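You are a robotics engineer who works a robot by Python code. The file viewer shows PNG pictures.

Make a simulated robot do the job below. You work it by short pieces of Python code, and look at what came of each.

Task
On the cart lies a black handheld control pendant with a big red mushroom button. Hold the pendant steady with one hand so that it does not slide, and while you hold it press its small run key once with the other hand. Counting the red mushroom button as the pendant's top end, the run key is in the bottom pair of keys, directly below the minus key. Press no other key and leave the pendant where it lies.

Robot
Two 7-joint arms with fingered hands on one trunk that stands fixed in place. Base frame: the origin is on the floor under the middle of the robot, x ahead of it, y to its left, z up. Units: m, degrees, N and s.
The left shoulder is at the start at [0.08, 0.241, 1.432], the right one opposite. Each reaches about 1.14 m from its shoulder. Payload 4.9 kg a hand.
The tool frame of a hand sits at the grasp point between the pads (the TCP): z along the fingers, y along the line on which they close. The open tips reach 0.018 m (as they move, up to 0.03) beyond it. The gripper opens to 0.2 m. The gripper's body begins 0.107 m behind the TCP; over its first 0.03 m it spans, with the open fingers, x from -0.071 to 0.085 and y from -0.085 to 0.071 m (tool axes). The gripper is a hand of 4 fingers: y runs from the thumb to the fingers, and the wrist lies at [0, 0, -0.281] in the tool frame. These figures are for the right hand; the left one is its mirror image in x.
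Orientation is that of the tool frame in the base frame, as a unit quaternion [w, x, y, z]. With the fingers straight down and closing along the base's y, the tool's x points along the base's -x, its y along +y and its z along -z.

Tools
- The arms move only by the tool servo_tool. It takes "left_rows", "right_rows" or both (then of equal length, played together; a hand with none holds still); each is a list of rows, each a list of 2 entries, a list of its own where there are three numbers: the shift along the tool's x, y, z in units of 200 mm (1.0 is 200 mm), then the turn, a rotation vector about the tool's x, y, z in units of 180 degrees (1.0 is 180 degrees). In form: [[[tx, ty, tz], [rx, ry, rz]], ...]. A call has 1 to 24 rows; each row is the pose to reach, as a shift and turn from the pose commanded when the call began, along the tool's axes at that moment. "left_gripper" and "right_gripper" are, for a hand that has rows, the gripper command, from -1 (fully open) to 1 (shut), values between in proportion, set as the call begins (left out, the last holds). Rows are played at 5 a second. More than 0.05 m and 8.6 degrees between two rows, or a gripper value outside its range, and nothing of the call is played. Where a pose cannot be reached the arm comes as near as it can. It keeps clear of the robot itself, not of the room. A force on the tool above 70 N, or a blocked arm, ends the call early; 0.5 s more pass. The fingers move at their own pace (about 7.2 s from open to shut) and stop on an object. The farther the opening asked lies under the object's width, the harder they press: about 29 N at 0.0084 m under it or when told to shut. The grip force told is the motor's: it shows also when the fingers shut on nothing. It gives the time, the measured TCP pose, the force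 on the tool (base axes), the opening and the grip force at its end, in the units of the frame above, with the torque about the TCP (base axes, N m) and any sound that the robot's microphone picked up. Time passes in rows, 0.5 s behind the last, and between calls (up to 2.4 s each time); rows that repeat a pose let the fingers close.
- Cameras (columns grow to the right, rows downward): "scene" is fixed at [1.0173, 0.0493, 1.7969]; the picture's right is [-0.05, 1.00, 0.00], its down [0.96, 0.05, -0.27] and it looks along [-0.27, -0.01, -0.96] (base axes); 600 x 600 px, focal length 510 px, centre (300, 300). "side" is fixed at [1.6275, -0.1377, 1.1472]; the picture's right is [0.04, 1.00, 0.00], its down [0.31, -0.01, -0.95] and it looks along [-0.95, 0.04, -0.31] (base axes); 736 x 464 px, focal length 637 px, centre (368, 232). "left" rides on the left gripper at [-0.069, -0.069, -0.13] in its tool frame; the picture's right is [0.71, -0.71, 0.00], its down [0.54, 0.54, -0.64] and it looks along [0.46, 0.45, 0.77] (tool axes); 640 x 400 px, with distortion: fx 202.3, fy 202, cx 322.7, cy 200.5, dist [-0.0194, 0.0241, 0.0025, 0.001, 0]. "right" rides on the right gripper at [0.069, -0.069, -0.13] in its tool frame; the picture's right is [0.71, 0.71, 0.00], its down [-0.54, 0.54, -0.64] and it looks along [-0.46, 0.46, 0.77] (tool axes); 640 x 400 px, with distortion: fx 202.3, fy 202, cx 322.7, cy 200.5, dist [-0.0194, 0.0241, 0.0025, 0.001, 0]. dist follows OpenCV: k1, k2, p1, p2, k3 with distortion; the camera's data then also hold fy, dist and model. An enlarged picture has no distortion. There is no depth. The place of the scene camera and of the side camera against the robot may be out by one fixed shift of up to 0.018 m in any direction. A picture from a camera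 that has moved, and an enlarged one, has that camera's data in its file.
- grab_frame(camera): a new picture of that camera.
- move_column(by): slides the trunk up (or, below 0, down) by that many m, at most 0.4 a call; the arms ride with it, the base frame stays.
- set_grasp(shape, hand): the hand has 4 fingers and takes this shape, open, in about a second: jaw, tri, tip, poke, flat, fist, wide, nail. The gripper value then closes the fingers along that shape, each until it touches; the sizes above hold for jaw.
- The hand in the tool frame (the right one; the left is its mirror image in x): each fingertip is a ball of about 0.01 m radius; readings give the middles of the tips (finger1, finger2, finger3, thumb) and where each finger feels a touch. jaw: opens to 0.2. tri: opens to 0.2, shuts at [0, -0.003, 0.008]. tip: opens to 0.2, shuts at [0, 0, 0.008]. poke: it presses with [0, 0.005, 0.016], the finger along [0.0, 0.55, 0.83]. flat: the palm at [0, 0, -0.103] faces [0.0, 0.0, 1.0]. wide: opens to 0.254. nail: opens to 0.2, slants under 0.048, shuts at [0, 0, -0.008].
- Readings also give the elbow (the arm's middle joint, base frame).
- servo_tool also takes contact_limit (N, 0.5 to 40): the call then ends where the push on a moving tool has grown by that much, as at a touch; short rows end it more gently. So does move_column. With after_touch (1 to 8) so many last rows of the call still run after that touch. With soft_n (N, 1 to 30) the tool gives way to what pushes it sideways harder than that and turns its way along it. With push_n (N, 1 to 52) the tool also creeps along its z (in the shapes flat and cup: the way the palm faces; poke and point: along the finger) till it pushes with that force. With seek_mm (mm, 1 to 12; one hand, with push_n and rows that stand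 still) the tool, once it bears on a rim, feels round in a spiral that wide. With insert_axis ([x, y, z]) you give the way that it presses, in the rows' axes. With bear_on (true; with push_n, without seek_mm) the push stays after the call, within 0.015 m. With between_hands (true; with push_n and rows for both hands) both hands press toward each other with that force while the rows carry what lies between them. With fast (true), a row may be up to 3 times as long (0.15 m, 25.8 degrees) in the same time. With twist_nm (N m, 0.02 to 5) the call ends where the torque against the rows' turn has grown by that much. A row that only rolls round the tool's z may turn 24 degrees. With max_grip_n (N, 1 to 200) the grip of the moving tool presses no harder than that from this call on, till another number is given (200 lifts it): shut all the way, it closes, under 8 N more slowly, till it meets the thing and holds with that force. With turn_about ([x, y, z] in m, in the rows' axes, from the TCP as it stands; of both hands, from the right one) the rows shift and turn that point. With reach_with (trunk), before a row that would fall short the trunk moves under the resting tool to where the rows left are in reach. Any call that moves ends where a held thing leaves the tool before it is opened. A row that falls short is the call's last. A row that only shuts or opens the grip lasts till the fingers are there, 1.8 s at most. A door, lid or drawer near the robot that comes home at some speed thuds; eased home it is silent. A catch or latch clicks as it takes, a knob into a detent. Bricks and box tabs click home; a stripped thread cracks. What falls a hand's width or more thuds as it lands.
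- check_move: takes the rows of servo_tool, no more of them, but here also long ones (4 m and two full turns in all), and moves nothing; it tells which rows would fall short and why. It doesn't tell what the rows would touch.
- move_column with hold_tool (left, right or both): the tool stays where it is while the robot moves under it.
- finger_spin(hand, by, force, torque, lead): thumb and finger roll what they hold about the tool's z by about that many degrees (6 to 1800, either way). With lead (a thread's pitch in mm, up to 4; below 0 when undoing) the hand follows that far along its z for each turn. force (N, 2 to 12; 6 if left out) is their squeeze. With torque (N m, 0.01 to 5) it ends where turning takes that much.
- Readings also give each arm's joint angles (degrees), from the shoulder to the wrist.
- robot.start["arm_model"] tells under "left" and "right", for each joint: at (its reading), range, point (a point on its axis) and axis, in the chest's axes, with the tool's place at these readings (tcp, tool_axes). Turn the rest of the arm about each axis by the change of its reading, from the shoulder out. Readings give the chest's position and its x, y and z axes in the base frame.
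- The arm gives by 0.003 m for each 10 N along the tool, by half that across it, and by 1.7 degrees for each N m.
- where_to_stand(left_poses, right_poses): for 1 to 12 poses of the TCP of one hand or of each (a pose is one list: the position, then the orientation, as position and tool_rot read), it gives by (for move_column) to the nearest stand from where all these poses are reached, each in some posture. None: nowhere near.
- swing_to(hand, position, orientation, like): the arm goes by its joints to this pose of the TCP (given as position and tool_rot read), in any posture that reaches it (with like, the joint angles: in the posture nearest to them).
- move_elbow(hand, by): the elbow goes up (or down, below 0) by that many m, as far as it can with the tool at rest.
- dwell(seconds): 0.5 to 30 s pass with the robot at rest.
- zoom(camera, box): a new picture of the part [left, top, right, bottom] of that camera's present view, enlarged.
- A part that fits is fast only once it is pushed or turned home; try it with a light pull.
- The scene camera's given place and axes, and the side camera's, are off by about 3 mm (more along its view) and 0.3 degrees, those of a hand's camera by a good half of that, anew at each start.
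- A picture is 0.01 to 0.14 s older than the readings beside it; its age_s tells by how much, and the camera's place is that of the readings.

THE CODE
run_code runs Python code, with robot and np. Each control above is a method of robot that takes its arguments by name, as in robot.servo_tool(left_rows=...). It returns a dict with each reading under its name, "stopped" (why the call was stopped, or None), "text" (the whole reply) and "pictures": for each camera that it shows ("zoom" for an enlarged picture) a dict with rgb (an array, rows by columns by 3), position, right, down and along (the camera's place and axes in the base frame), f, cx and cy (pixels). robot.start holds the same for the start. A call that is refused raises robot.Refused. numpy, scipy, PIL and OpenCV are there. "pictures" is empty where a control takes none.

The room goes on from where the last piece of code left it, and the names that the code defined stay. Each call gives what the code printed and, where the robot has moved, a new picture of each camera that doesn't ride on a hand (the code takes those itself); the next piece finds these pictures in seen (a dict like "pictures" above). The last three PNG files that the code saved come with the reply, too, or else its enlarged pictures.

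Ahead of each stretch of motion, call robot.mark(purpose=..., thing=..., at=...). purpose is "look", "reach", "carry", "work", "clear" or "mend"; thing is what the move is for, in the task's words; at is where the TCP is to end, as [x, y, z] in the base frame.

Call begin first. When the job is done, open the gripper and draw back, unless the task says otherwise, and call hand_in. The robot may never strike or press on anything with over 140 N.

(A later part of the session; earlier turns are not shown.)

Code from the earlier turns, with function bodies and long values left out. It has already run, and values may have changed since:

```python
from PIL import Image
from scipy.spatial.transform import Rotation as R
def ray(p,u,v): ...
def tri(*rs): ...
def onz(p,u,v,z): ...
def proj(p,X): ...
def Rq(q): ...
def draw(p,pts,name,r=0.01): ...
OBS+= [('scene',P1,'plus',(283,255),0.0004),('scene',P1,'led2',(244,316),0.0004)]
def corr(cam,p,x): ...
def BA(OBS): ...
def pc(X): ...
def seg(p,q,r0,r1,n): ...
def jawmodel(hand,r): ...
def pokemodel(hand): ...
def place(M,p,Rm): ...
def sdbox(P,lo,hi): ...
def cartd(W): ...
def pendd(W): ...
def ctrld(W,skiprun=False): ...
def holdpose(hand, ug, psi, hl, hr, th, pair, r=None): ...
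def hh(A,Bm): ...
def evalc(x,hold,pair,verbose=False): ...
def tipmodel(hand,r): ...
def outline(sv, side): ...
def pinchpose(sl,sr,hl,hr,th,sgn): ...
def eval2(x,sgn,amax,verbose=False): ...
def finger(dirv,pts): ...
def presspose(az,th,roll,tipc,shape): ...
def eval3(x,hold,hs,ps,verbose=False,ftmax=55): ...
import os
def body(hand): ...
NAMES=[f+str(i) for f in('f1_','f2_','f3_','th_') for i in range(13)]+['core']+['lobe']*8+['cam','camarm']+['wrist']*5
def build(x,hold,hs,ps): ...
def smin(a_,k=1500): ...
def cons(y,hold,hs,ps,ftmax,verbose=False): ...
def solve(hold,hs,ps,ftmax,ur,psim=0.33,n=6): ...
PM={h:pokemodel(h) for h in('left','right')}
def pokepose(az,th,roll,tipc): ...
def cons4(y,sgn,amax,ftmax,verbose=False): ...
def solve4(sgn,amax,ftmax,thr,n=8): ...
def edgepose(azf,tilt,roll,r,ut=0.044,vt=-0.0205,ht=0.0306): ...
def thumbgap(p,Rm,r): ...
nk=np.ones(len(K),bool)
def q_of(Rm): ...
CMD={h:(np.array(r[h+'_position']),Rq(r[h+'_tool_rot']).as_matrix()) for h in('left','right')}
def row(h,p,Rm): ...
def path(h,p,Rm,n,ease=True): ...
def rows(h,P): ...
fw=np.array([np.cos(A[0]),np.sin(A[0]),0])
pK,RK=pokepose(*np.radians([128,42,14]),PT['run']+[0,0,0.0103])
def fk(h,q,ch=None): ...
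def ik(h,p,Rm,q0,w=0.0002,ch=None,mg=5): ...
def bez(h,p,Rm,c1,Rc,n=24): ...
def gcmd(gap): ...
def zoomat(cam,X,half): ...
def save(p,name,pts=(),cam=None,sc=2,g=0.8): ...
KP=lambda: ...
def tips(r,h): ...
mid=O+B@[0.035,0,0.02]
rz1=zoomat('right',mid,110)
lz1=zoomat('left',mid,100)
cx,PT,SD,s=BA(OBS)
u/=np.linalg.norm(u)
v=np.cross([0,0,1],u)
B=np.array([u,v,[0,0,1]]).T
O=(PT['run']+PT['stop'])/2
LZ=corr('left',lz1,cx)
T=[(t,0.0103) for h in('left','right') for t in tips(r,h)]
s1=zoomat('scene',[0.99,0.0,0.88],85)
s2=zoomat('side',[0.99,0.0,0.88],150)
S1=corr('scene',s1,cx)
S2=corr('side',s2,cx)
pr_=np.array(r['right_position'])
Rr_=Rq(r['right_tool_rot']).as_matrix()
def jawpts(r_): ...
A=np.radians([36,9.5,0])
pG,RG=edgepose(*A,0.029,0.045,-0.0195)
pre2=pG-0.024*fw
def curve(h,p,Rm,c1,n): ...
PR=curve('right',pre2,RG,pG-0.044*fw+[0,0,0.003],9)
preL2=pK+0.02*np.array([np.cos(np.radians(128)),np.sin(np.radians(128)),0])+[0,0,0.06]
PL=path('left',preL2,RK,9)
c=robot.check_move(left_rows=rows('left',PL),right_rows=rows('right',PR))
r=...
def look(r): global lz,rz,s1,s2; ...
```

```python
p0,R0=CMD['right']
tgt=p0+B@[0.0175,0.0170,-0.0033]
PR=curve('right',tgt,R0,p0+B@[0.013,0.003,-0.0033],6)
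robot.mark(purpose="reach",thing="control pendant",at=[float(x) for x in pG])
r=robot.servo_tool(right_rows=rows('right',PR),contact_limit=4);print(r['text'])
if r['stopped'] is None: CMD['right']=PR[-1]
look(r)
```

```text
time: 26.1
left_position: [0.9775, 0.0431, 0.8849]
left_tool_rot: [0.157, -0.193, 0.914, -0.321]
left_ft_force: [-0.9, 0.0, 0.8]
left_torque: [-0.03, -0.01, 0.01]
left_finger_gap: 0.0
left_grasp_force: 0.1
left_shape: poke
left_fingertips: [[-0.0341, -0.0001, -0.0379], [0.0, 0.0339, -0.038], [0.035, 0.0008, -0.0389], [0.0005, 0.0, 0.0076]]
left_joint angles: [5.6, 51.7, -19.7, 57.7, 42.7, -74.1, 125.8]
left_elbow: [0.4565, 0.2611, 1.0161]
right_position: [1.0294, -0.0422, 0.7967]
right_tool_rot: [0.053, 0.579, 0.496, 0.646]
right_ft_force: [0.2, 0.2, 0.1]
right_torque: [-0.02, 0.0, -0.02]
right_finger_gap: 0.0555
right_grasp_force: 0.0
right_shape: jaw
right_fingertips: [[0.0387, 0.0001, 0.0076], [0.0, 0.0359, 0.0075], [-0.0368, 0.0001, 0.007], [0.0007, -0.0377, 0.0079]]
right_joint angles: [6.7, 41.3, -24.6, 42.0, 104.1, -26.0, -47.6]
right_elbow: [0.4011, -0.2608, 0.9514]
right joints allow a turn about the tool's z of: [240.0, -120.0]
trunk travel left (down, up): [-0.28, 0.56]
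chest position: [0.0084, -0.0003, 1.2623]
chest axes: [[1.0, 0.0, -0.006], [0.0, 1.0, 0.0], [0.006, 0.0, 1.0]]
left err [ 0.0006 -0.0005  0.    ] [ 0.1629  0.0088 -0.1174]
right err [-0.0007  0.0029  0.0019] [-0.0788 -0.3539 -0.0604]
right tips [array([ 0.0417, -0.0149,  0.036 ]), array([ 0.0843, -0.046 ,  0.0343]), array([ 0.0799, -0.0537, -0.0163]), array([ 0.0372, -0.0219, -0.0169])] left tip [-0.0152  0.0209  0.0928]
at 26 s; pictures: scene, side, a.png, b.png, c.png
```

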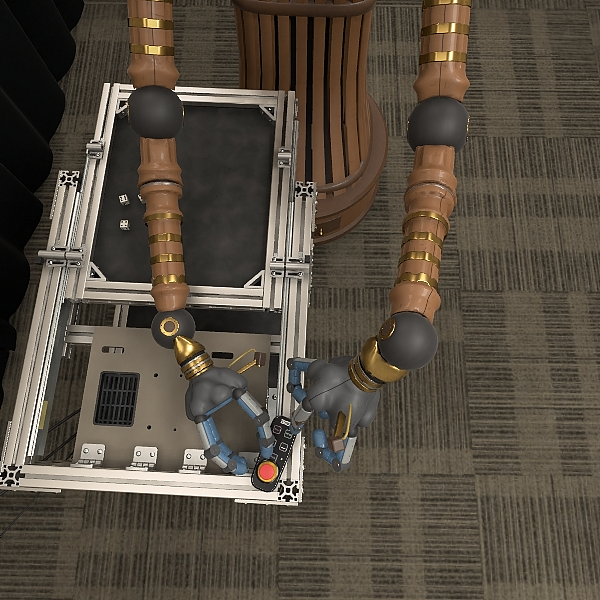

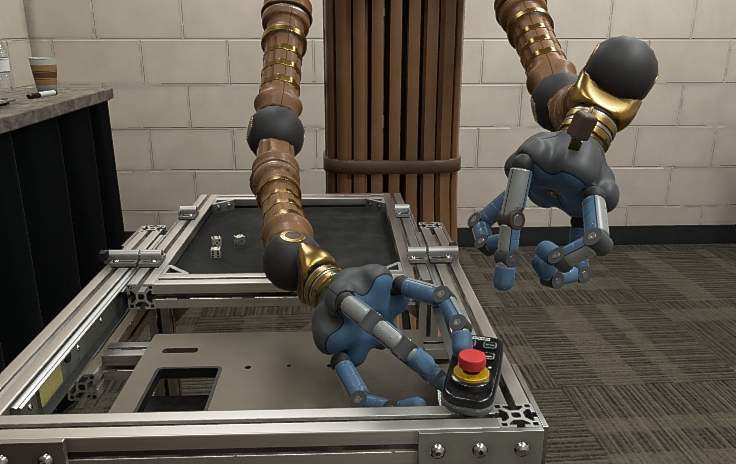

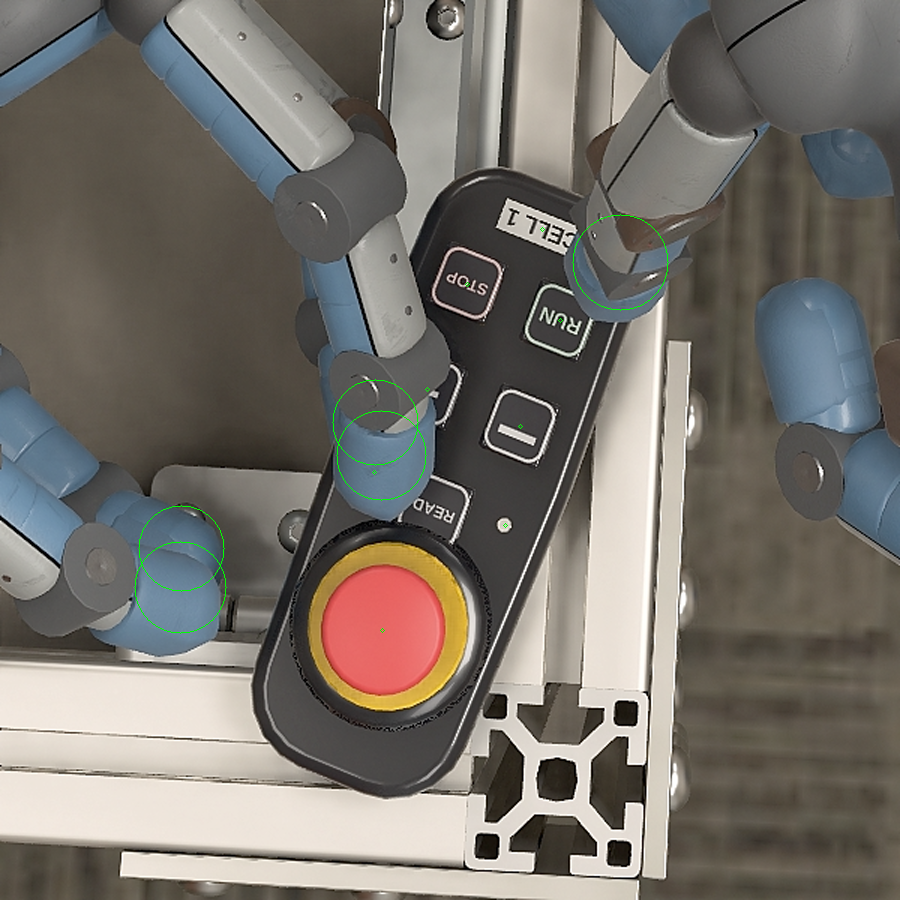

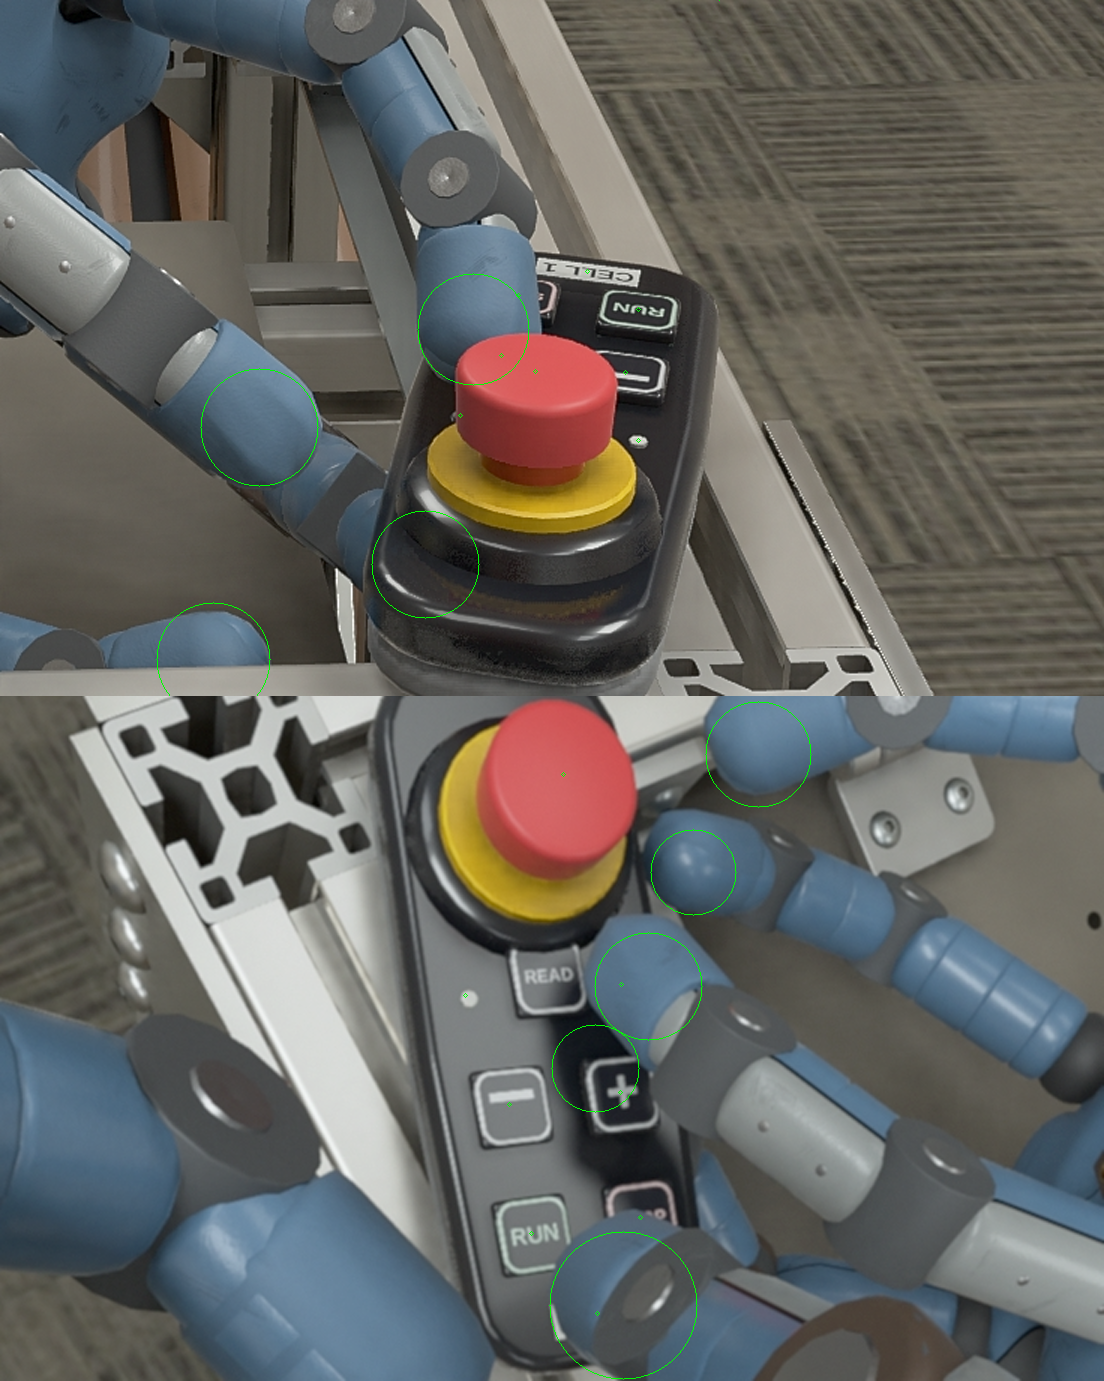

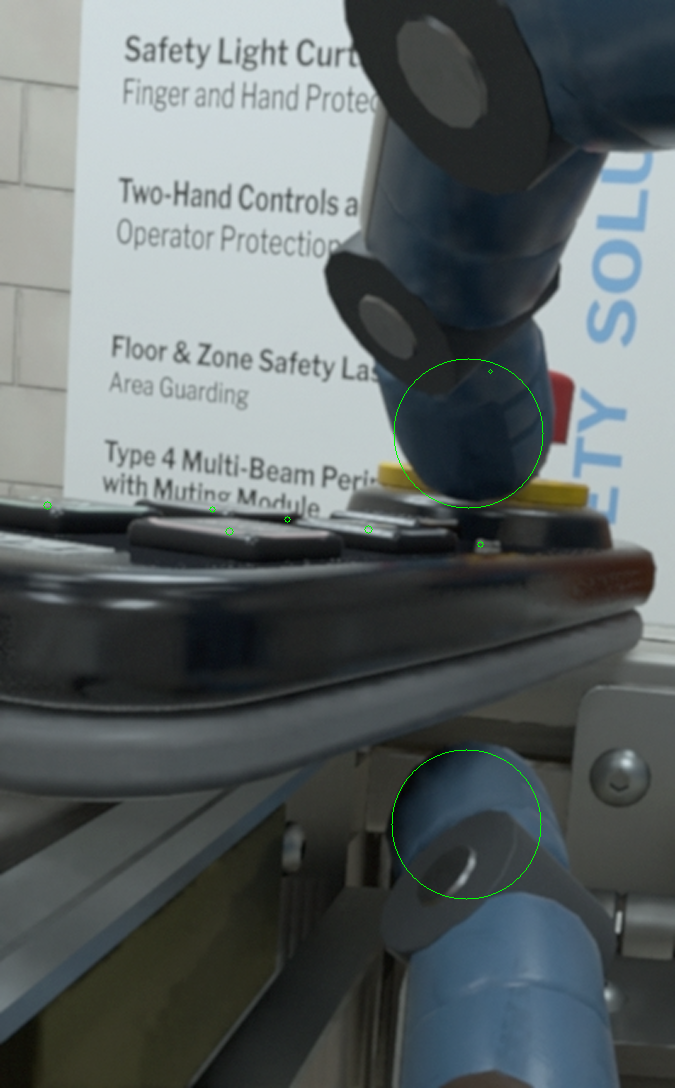

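```python
p0,R0=CMD['right'];tgt=p0+B@[-0.002,-0.0006,0]
PR=path('right',tgt,R0,2)+[(tgt,R0)]*4
robot.mark(purpose="work",thing="control pendant",at=[1.027,-0.042,0.797])
r=robot.servo_tool(right_rows=rows('right',PR),right_gripper=gcmd(0.034),max_grip_n=8);print(r['text'])
if r['stopped'] is None: CMD['right']=PR[-1]
look(r)
```

```text
time: 28.5
left_position: [0.9776, 0.043, 0.8849]
left_tool_rot: [0.157, -0.193, 0.914, -0.321]
left_ft_force: [0.3, -0.4, 0.6]
left_mean force: [0.06, -0.09, -0.13]
left_torque: [-0.01, 0.03, -0.01]
left_finger_gap: 0.0
left_grasp_force: 0.0
left_shape: poke
left_fingertips: [[-0.0341, -0.0001, -0.0379], [0.0, 0.0339, -0.038], [0.035, 0.0008, -0.0389], [0.0005, 0.0, 0.0076]]
left_joint angles: [5.6, 51.7, -19.7, 57.7, 42.7, -74.1, 125.8]
left_elbow: [0.4565, 0.2611, 1.0161]
right_position: [1.0273, -0.0436, 0.7976]
right_tool_rot: [0.053, 0.579, 0.496, 0.646]
right_ft_force: [0.1, -0.3, -0.5]
right_mean force: [0.04, 0.25, 0.02]
right_torque: [-0.02, -0.01, 0.0]
right_finger_gap: 0.0336
right_grasp_force: 2.5
right_shape: jaw
right_fingertips: [[0.0249, 0.0007, 0.0067], [-0.0001, 0.0209, 0.0054], [-0.02, -0.0003, 0.0042], [0.0003, -0.0255, 0.0076]]
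right_touch: [[0.0202, -0.0045, 0.0076], -, -, [0.0055, -0.0194, 0.0069]]
right_joint angles: [7.2, 40.7, -25.1, 43.1, 103.3, -25.8, -46.6]
right_elbow: [0.3995, -0.2625, 0.9484]
right joints allow a turn about the tool's z of: [240.0, -120.0]
trunk travel left (down, up): [-0.28, 0.56]
chest position: [0.0085, -0.0005, 1.2623]
chest axes: [[1.0, 0.0, -0.0061], [0.0, 1.0, 0.0001], [0.0061, -0.0001, 1.0]]
left err [ 0.0007 -0.0006  0.    ] [ 0.1629  0.0088 -0.1174]
right err [-0.0007  0.0014  0.0028] [-0.0788 -0.3539 -0.0604]
right tips [array([ 0.0471, -0.0248,  0.0279]), array([ 0.072 , -0.0449,  0.0249]), array([ 0.0679, -0.0492, -0.0036]), array([ 0.0435, -0.0282, -0.0077])] left tip [-0.0151  0.0208  0.0928]
at 29 s; pictures: scene, side, a.png, b.png, c.png
```

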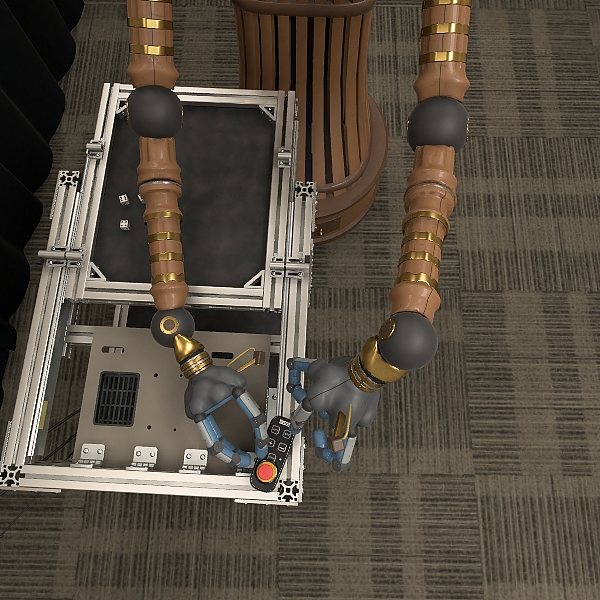

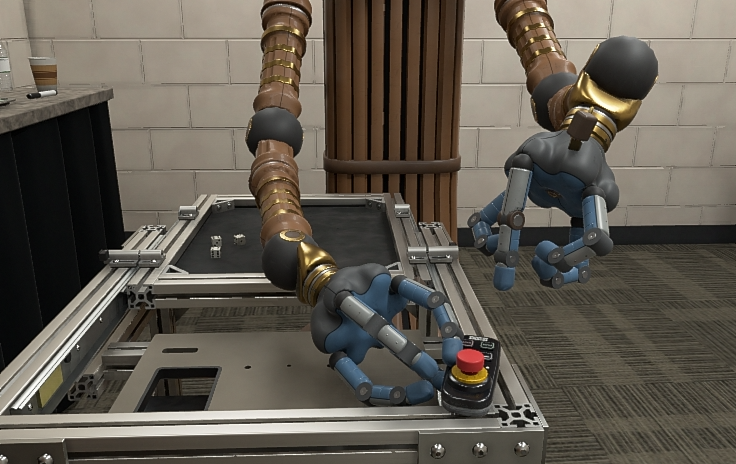

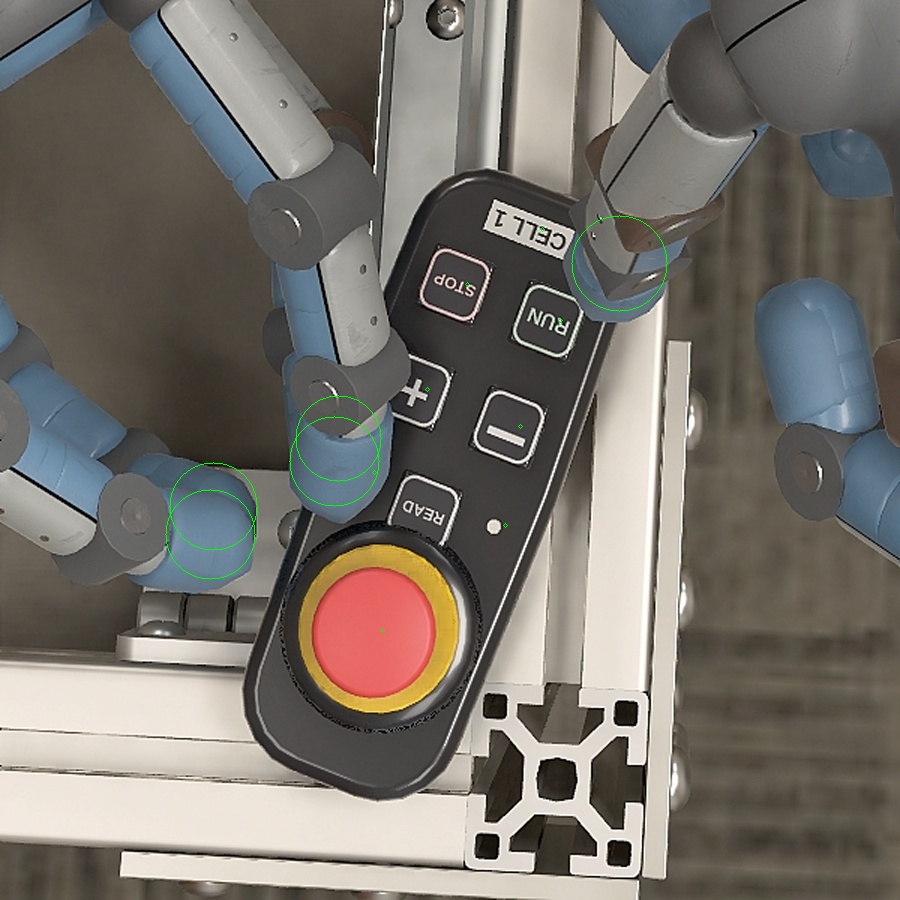

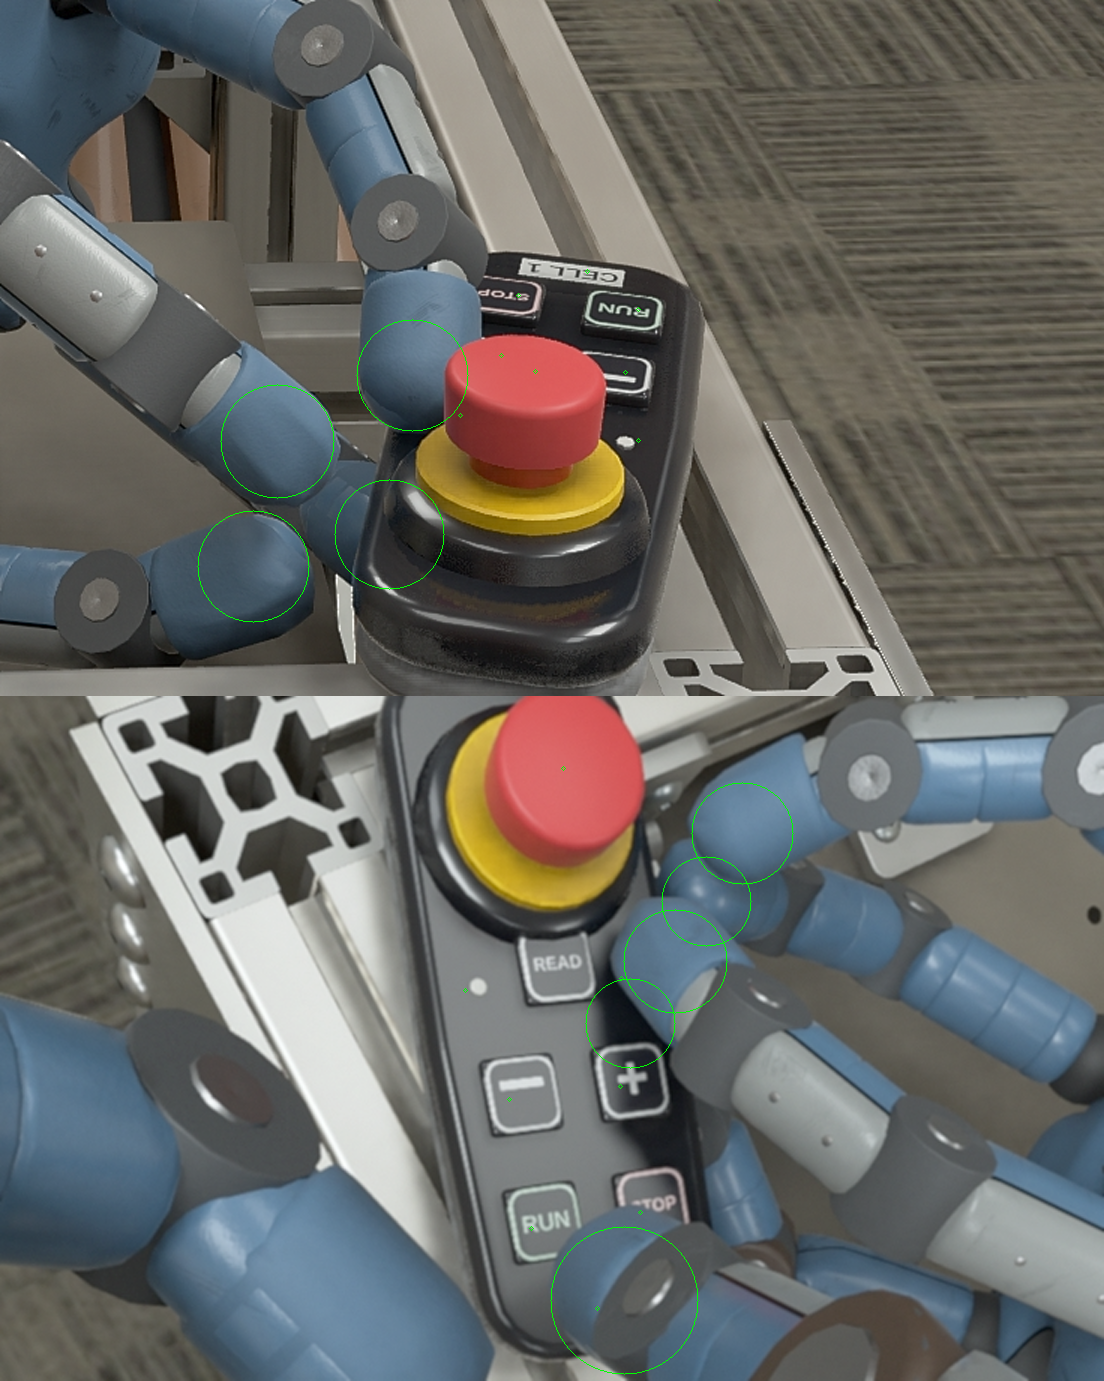

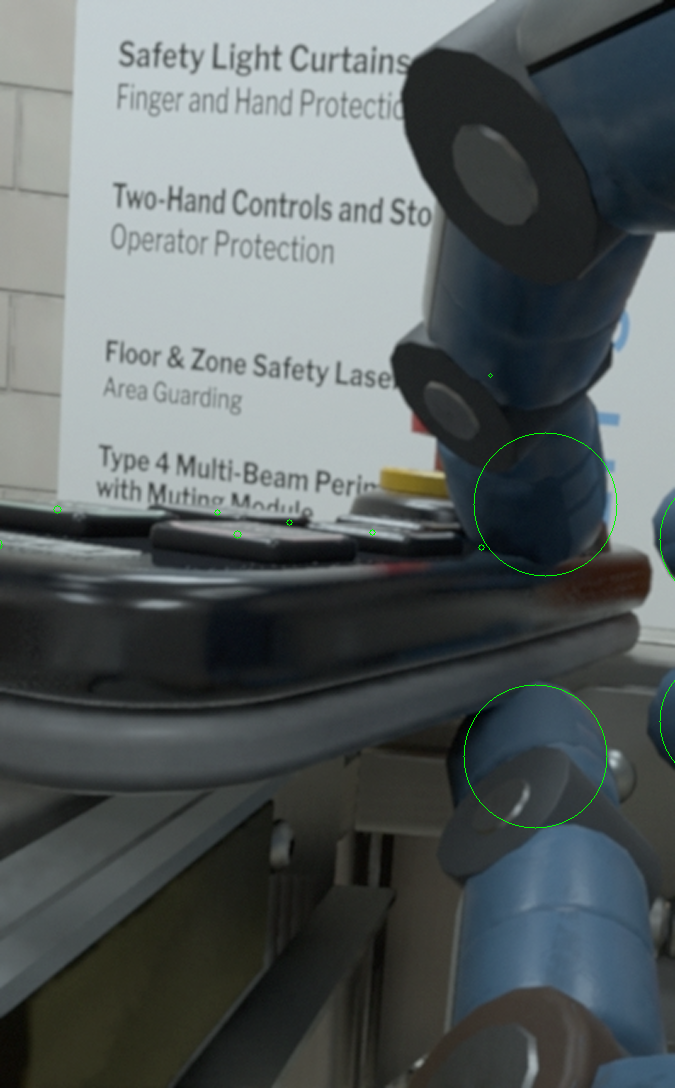

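```python
RUN0=PT['run'].copy();PT0={k:x.copy() for k,x in PT.items()}
run,e=tri(ray(corr('scene',s1,cx),548/1.5,321/1.5),ray(corr('side',s2,cx),623/1.5,311/1.5),ray(corr('left',lz,cx),545/1.725,(1221-696)/1.725));print(run,e,run-RUN0)
for k in('run','stop','plus','minus','led','led2','red','label'): PT[k]=PT0[k]+(run-RUN0)*[1,1,0]
tipL=tips(r,'left')[3]
p0,R0=CMD['left'];tgtL=p0+(run+[-0.0012,0.0004,0.0103+0.012]-tipL)
PL=curve('left',tgtL,R0,tgtL+[-0.002,0.003,0.03],7)
p0,R0=CMD['right'];tgt=p0+0.0012*np.array([np.cos(np.radians(126)),np.sin(np.radians(126)),0])
PR=path('right',tgt,R0,3)+[(tgt,R0)]*4
K=place(PM['left'],tgtL-[0,0,0.017],CMD['left'][1]);H=place(jawmodel('right',0.025),np.array(r['right_position']),R0)
print('hh',hh(H,K),'cart',cartd(K[nk]).min(),'pend',pendd(K[nk]).min())
c=robot.check_move(left_rows=rows('left',PL+[(tgtL-[0,0,0.02],CMD['left'][1])]),right_rows=rows('right',PR+PR[-1:]));print(c['text'].split('\n')[0])
if c['text'].startswith('every row'):
    robot.mark(purpose="reach",thing="run key",at=[float(x) for x in tgtL])
    r=robot.servo_tool(left_rows=rows('left',PL),right_rows=rows('right',PR),right_gripper=gcmd(0.0308),max_grip_n=6);print(r['text'])
    if r['stopped'] is None: CMD['left']=PL[-1];CMD['right']=PR[-1]
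    look(r)
```

```text
[0.9917 0.0222 0.8088] [0.0002, 0.0001, 0.0003] [ 0.0002 -0.0029 -0.0001]
hh 0.021456413579308532 cart 0.023880058171539043 pend 0.019339504893454734
every row is in reach
time: 30.4
left_position: [0.9881, 0.0256, 0.8364]
left_tool_rot: [0.157, -0.193, 0.914, -0.321]
left_ft_force: [0.3, 0.3, 0.4]
left_torque: [-0.04, -0.01, -0.02]
left_finger_gap: 0.0
left_grasp_force: 0.1
left_shape: poke
left_fingertips: [[-0.0341, -0.0001, -0.0379], [0.0, 0.0339, -0.038], [0.035, 0.0008, -0.0389], [0.0005, 0.0, 0.0076]]
left_joint angles: [2.9, 52.4, -18.9, 49.2, 43.0, -67.7, 122.0]
left_elbow: [0.4601, 0.2465, 1.0225]
right_position: [1.0254, -0.0423, 0.7965]
right_tool_rot: [0.053, 0.579, 0.496, 0.646]
right_ft_force: [0.8, 1.0, 0.5]
right_torque: [-0.02, 0.0, 0.02]
right_finger_gap: 0.0352
right_grasp_force: 4.1
right_shape: jaw
right_fingertips: [[0.026, -0.0005, 0.0069], [0.0004, 0.0232, 0.0057], [-0.022, 0.0007, 0.0059], [0.0003, -0.0255, 0.0076]]
right_touch: [[0.0197, -0.0054, 0.0095], -, -, [0.0059, -0.0195, 0.0063]]
right_joint angles: [7.1, 40.6, -25.2, 43.3, 103.2, -25.7, -46.5]
right_elbow: [0.3991, -0.2633, 0.9473]
left joints allow a turn about the tool's z of: [300.0, -50.0]
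right joints allow a turn about the tool's z of: [240.0, -120.0]
trunk travel left (down, up): [-0.28, 0.56]
chest position: [0.0084, -0.0006, 1.2623]
chest axes: [[1.0, 0.0, -0.006], [0.0, 1.0, 0.0001], [0.006, -0.0001, 1.0]]
left err [ 0.0009 -0.0019 -0.0004] [ 0.1629  0.0088 -0.1174]
right err [-0.0019  0.0018  0.0017] [-0.0788 -0.3539 -0.0604]
right tips [array([ 0.0437, -0.0231,  0.0267]), array([ 0.0712, -0.0445,  0.0257]), array([ 0.0684, -0.0486, -0.0056]), array([ 0.0412, -0.0276, -0.0088])] left tip [0.0004 0.0076 0.0443]
at 30 s; pictures: scene, side, a.png, b.png, c.png
```

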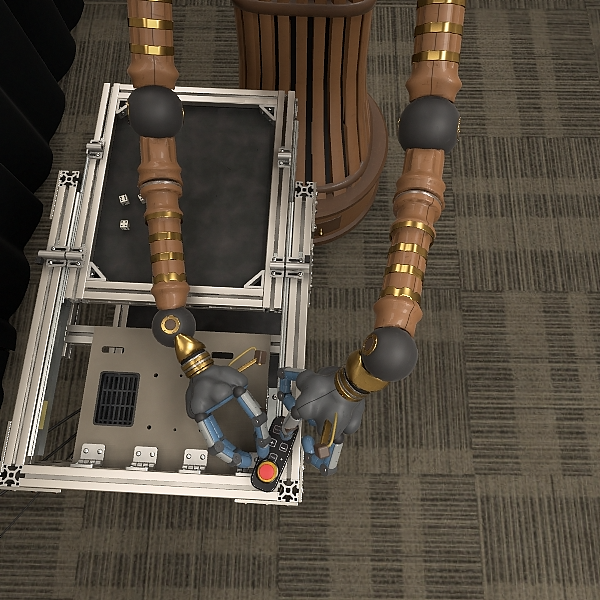

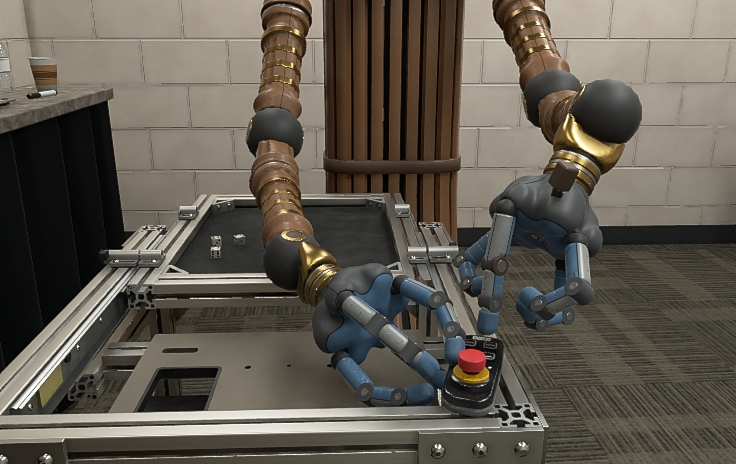

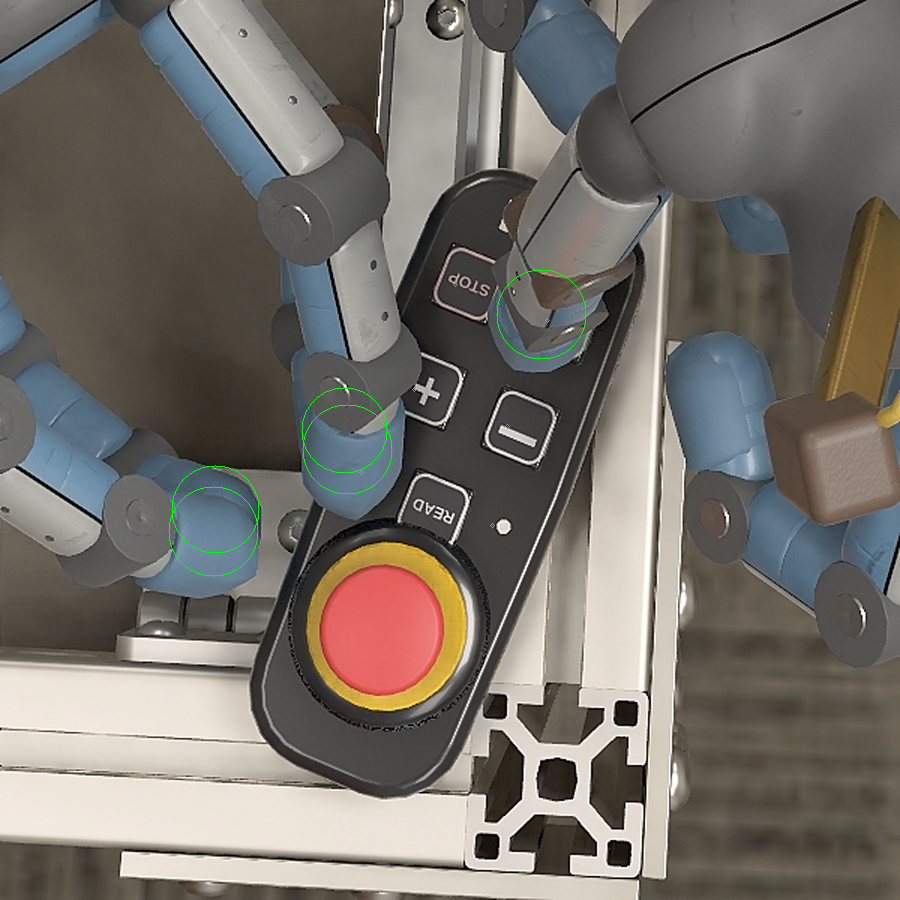

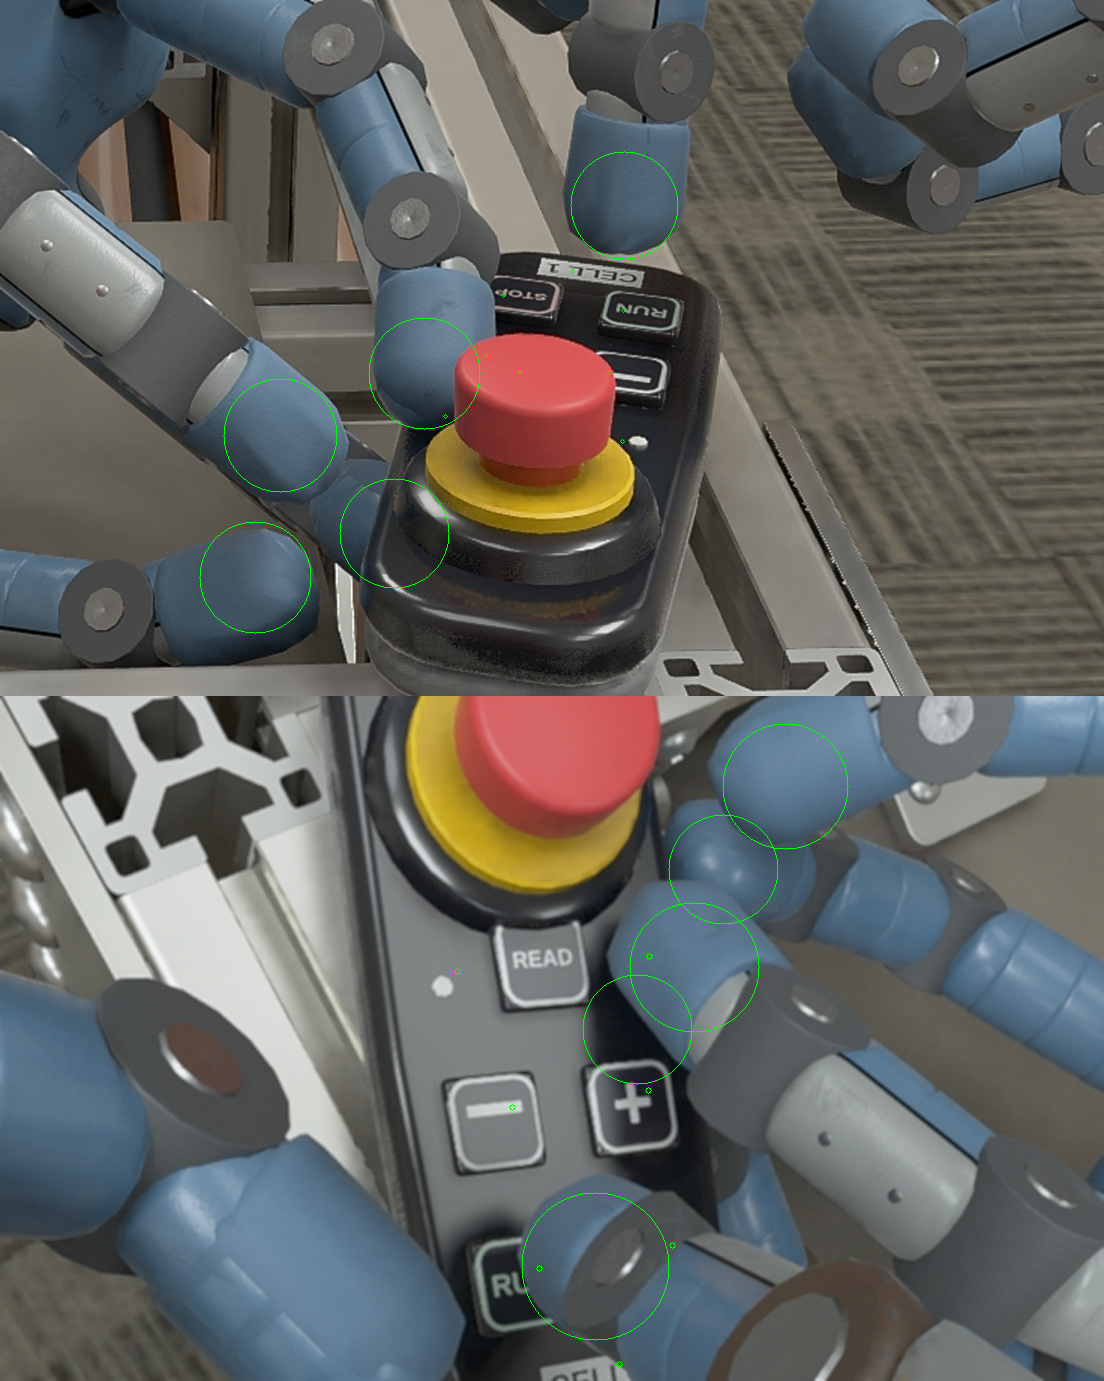

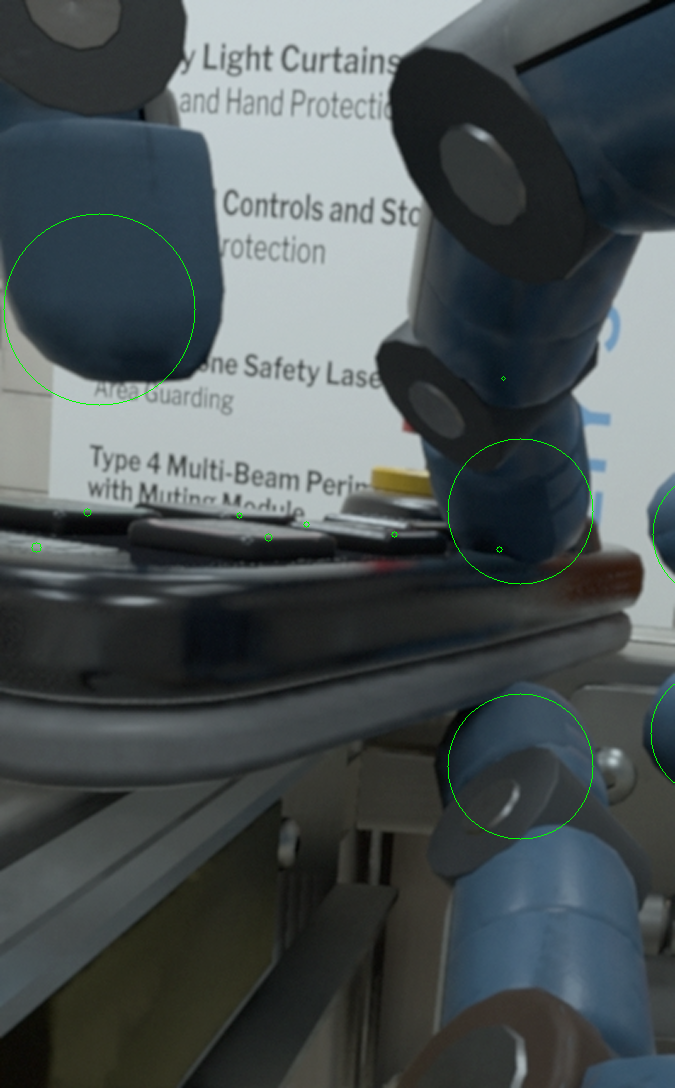

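```python
for k in PT0: PT[k]=PT0[k].copy()
p0,R0=CMD['left'];base=p0+[-0.0005,0.0038,0]
zs=[-0.004,-0.008,-0.0105]+[-0.0105-0.0012*i for i in range(1,12)]
PL=[(base+[0,0,z],R0) for z in zs]+[(base+[0,0,0.001],R0),(base+[0,0,0.014],R0)]
robot.mark(purpose="work",thing="run key",at=[0.9876,0.0294,0.821])
r=robot.servo_tool(left_rows=rows('left',PL),contact_limit=7.5,after_touch=2);print(r['text'])
CMD['left']=(np.array(r['left_position'])-[0.0009,-0.001,0],R0)
look(r)
```

```text
time: 34.6
left_position: [0.987, 0.0318, 0.8574]
left_tool_rot: [0.159, -0.194, 0.913, -0.322]
left_ft_force: [1.1, -0.1, 0.3]
left_torque: [-0.03, 0.02, 0.01]
left_finger_gap: 0.0
left_grasp_force: 0.0
left_shape: poke
left_fingertips: [[-0.0341, -0.0001, -0.0379], [0.0, 0.0339, -0.038], [0.035, 0.0008, -0.0389], [0.0005, 0.0, 0.0076]]
left_joint angles: [3.2, 52.4, -18.1, 51.9, 42.2, -70.0, 123.2]
left_elbow: [0.4565, 0.2477, 1.021]
right_position: [1.0254, -0.0423, 0.7964]
right_tool_rot: [0.053, 0.579, 0.496, 0.646]
right_ft_force: [0.0, 0.5, -0.2]
right_torque: [-0.02, 0.0, 0.01]
right_finger_gap: 0.0358
right_grasp_force: 3.6
right_shape: jaw
right_fingertips: [[0.026, -0.0005, 0.0069], [-0.0002, 0.0252, 0.0064], [-0.0227, -0.0009, 0.0073], [0.0003, -0.0255, 0.0076]]
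right_touch: [[0.0195, -0.0054, 0.0077], -, -, [0.0061, -0.0194, 0.0056]]
right_joint angles: [7.1, 40.6, -25.2, 43.2, 103.2, -25.6, -46.5]
right_elbow: [0.3991, -0.2633, 0.9473]
left joints allow a turn about the tool's z of: [300.0, -50.0]
a touch in row 14; it went on from row 15
trunk travel left (down, up): [-0.28, 0.56]
chest position: [0.0084, -0.0006, 1.2623]
chest axes: [[1.0, 0.0001, -0.006], [-0.0001, 1.0, 0.0002], [0.006, -0.0002, 1.0]]
heard: click
left err [ 0.0009 -0.001   0.    ] [ 0.0479 -0.2038  0.0653]
right err [-0.0019  0.0018  0.0016] [-0.0788 -0.3539 -0.0604]
right tips [array([ 0.0437, -0.0231,  0.0266]), array([ 0.0732, -0.0449,  0.0265]), array([ 0.0685, -0.0473, -0.0076]), array([ 0.0412, -0.0276, -0.0089])] left tip [-0.0026  0.0131  0.0653]
at 35 s; pictures: scene, side, a.png, b.png, c.png
```

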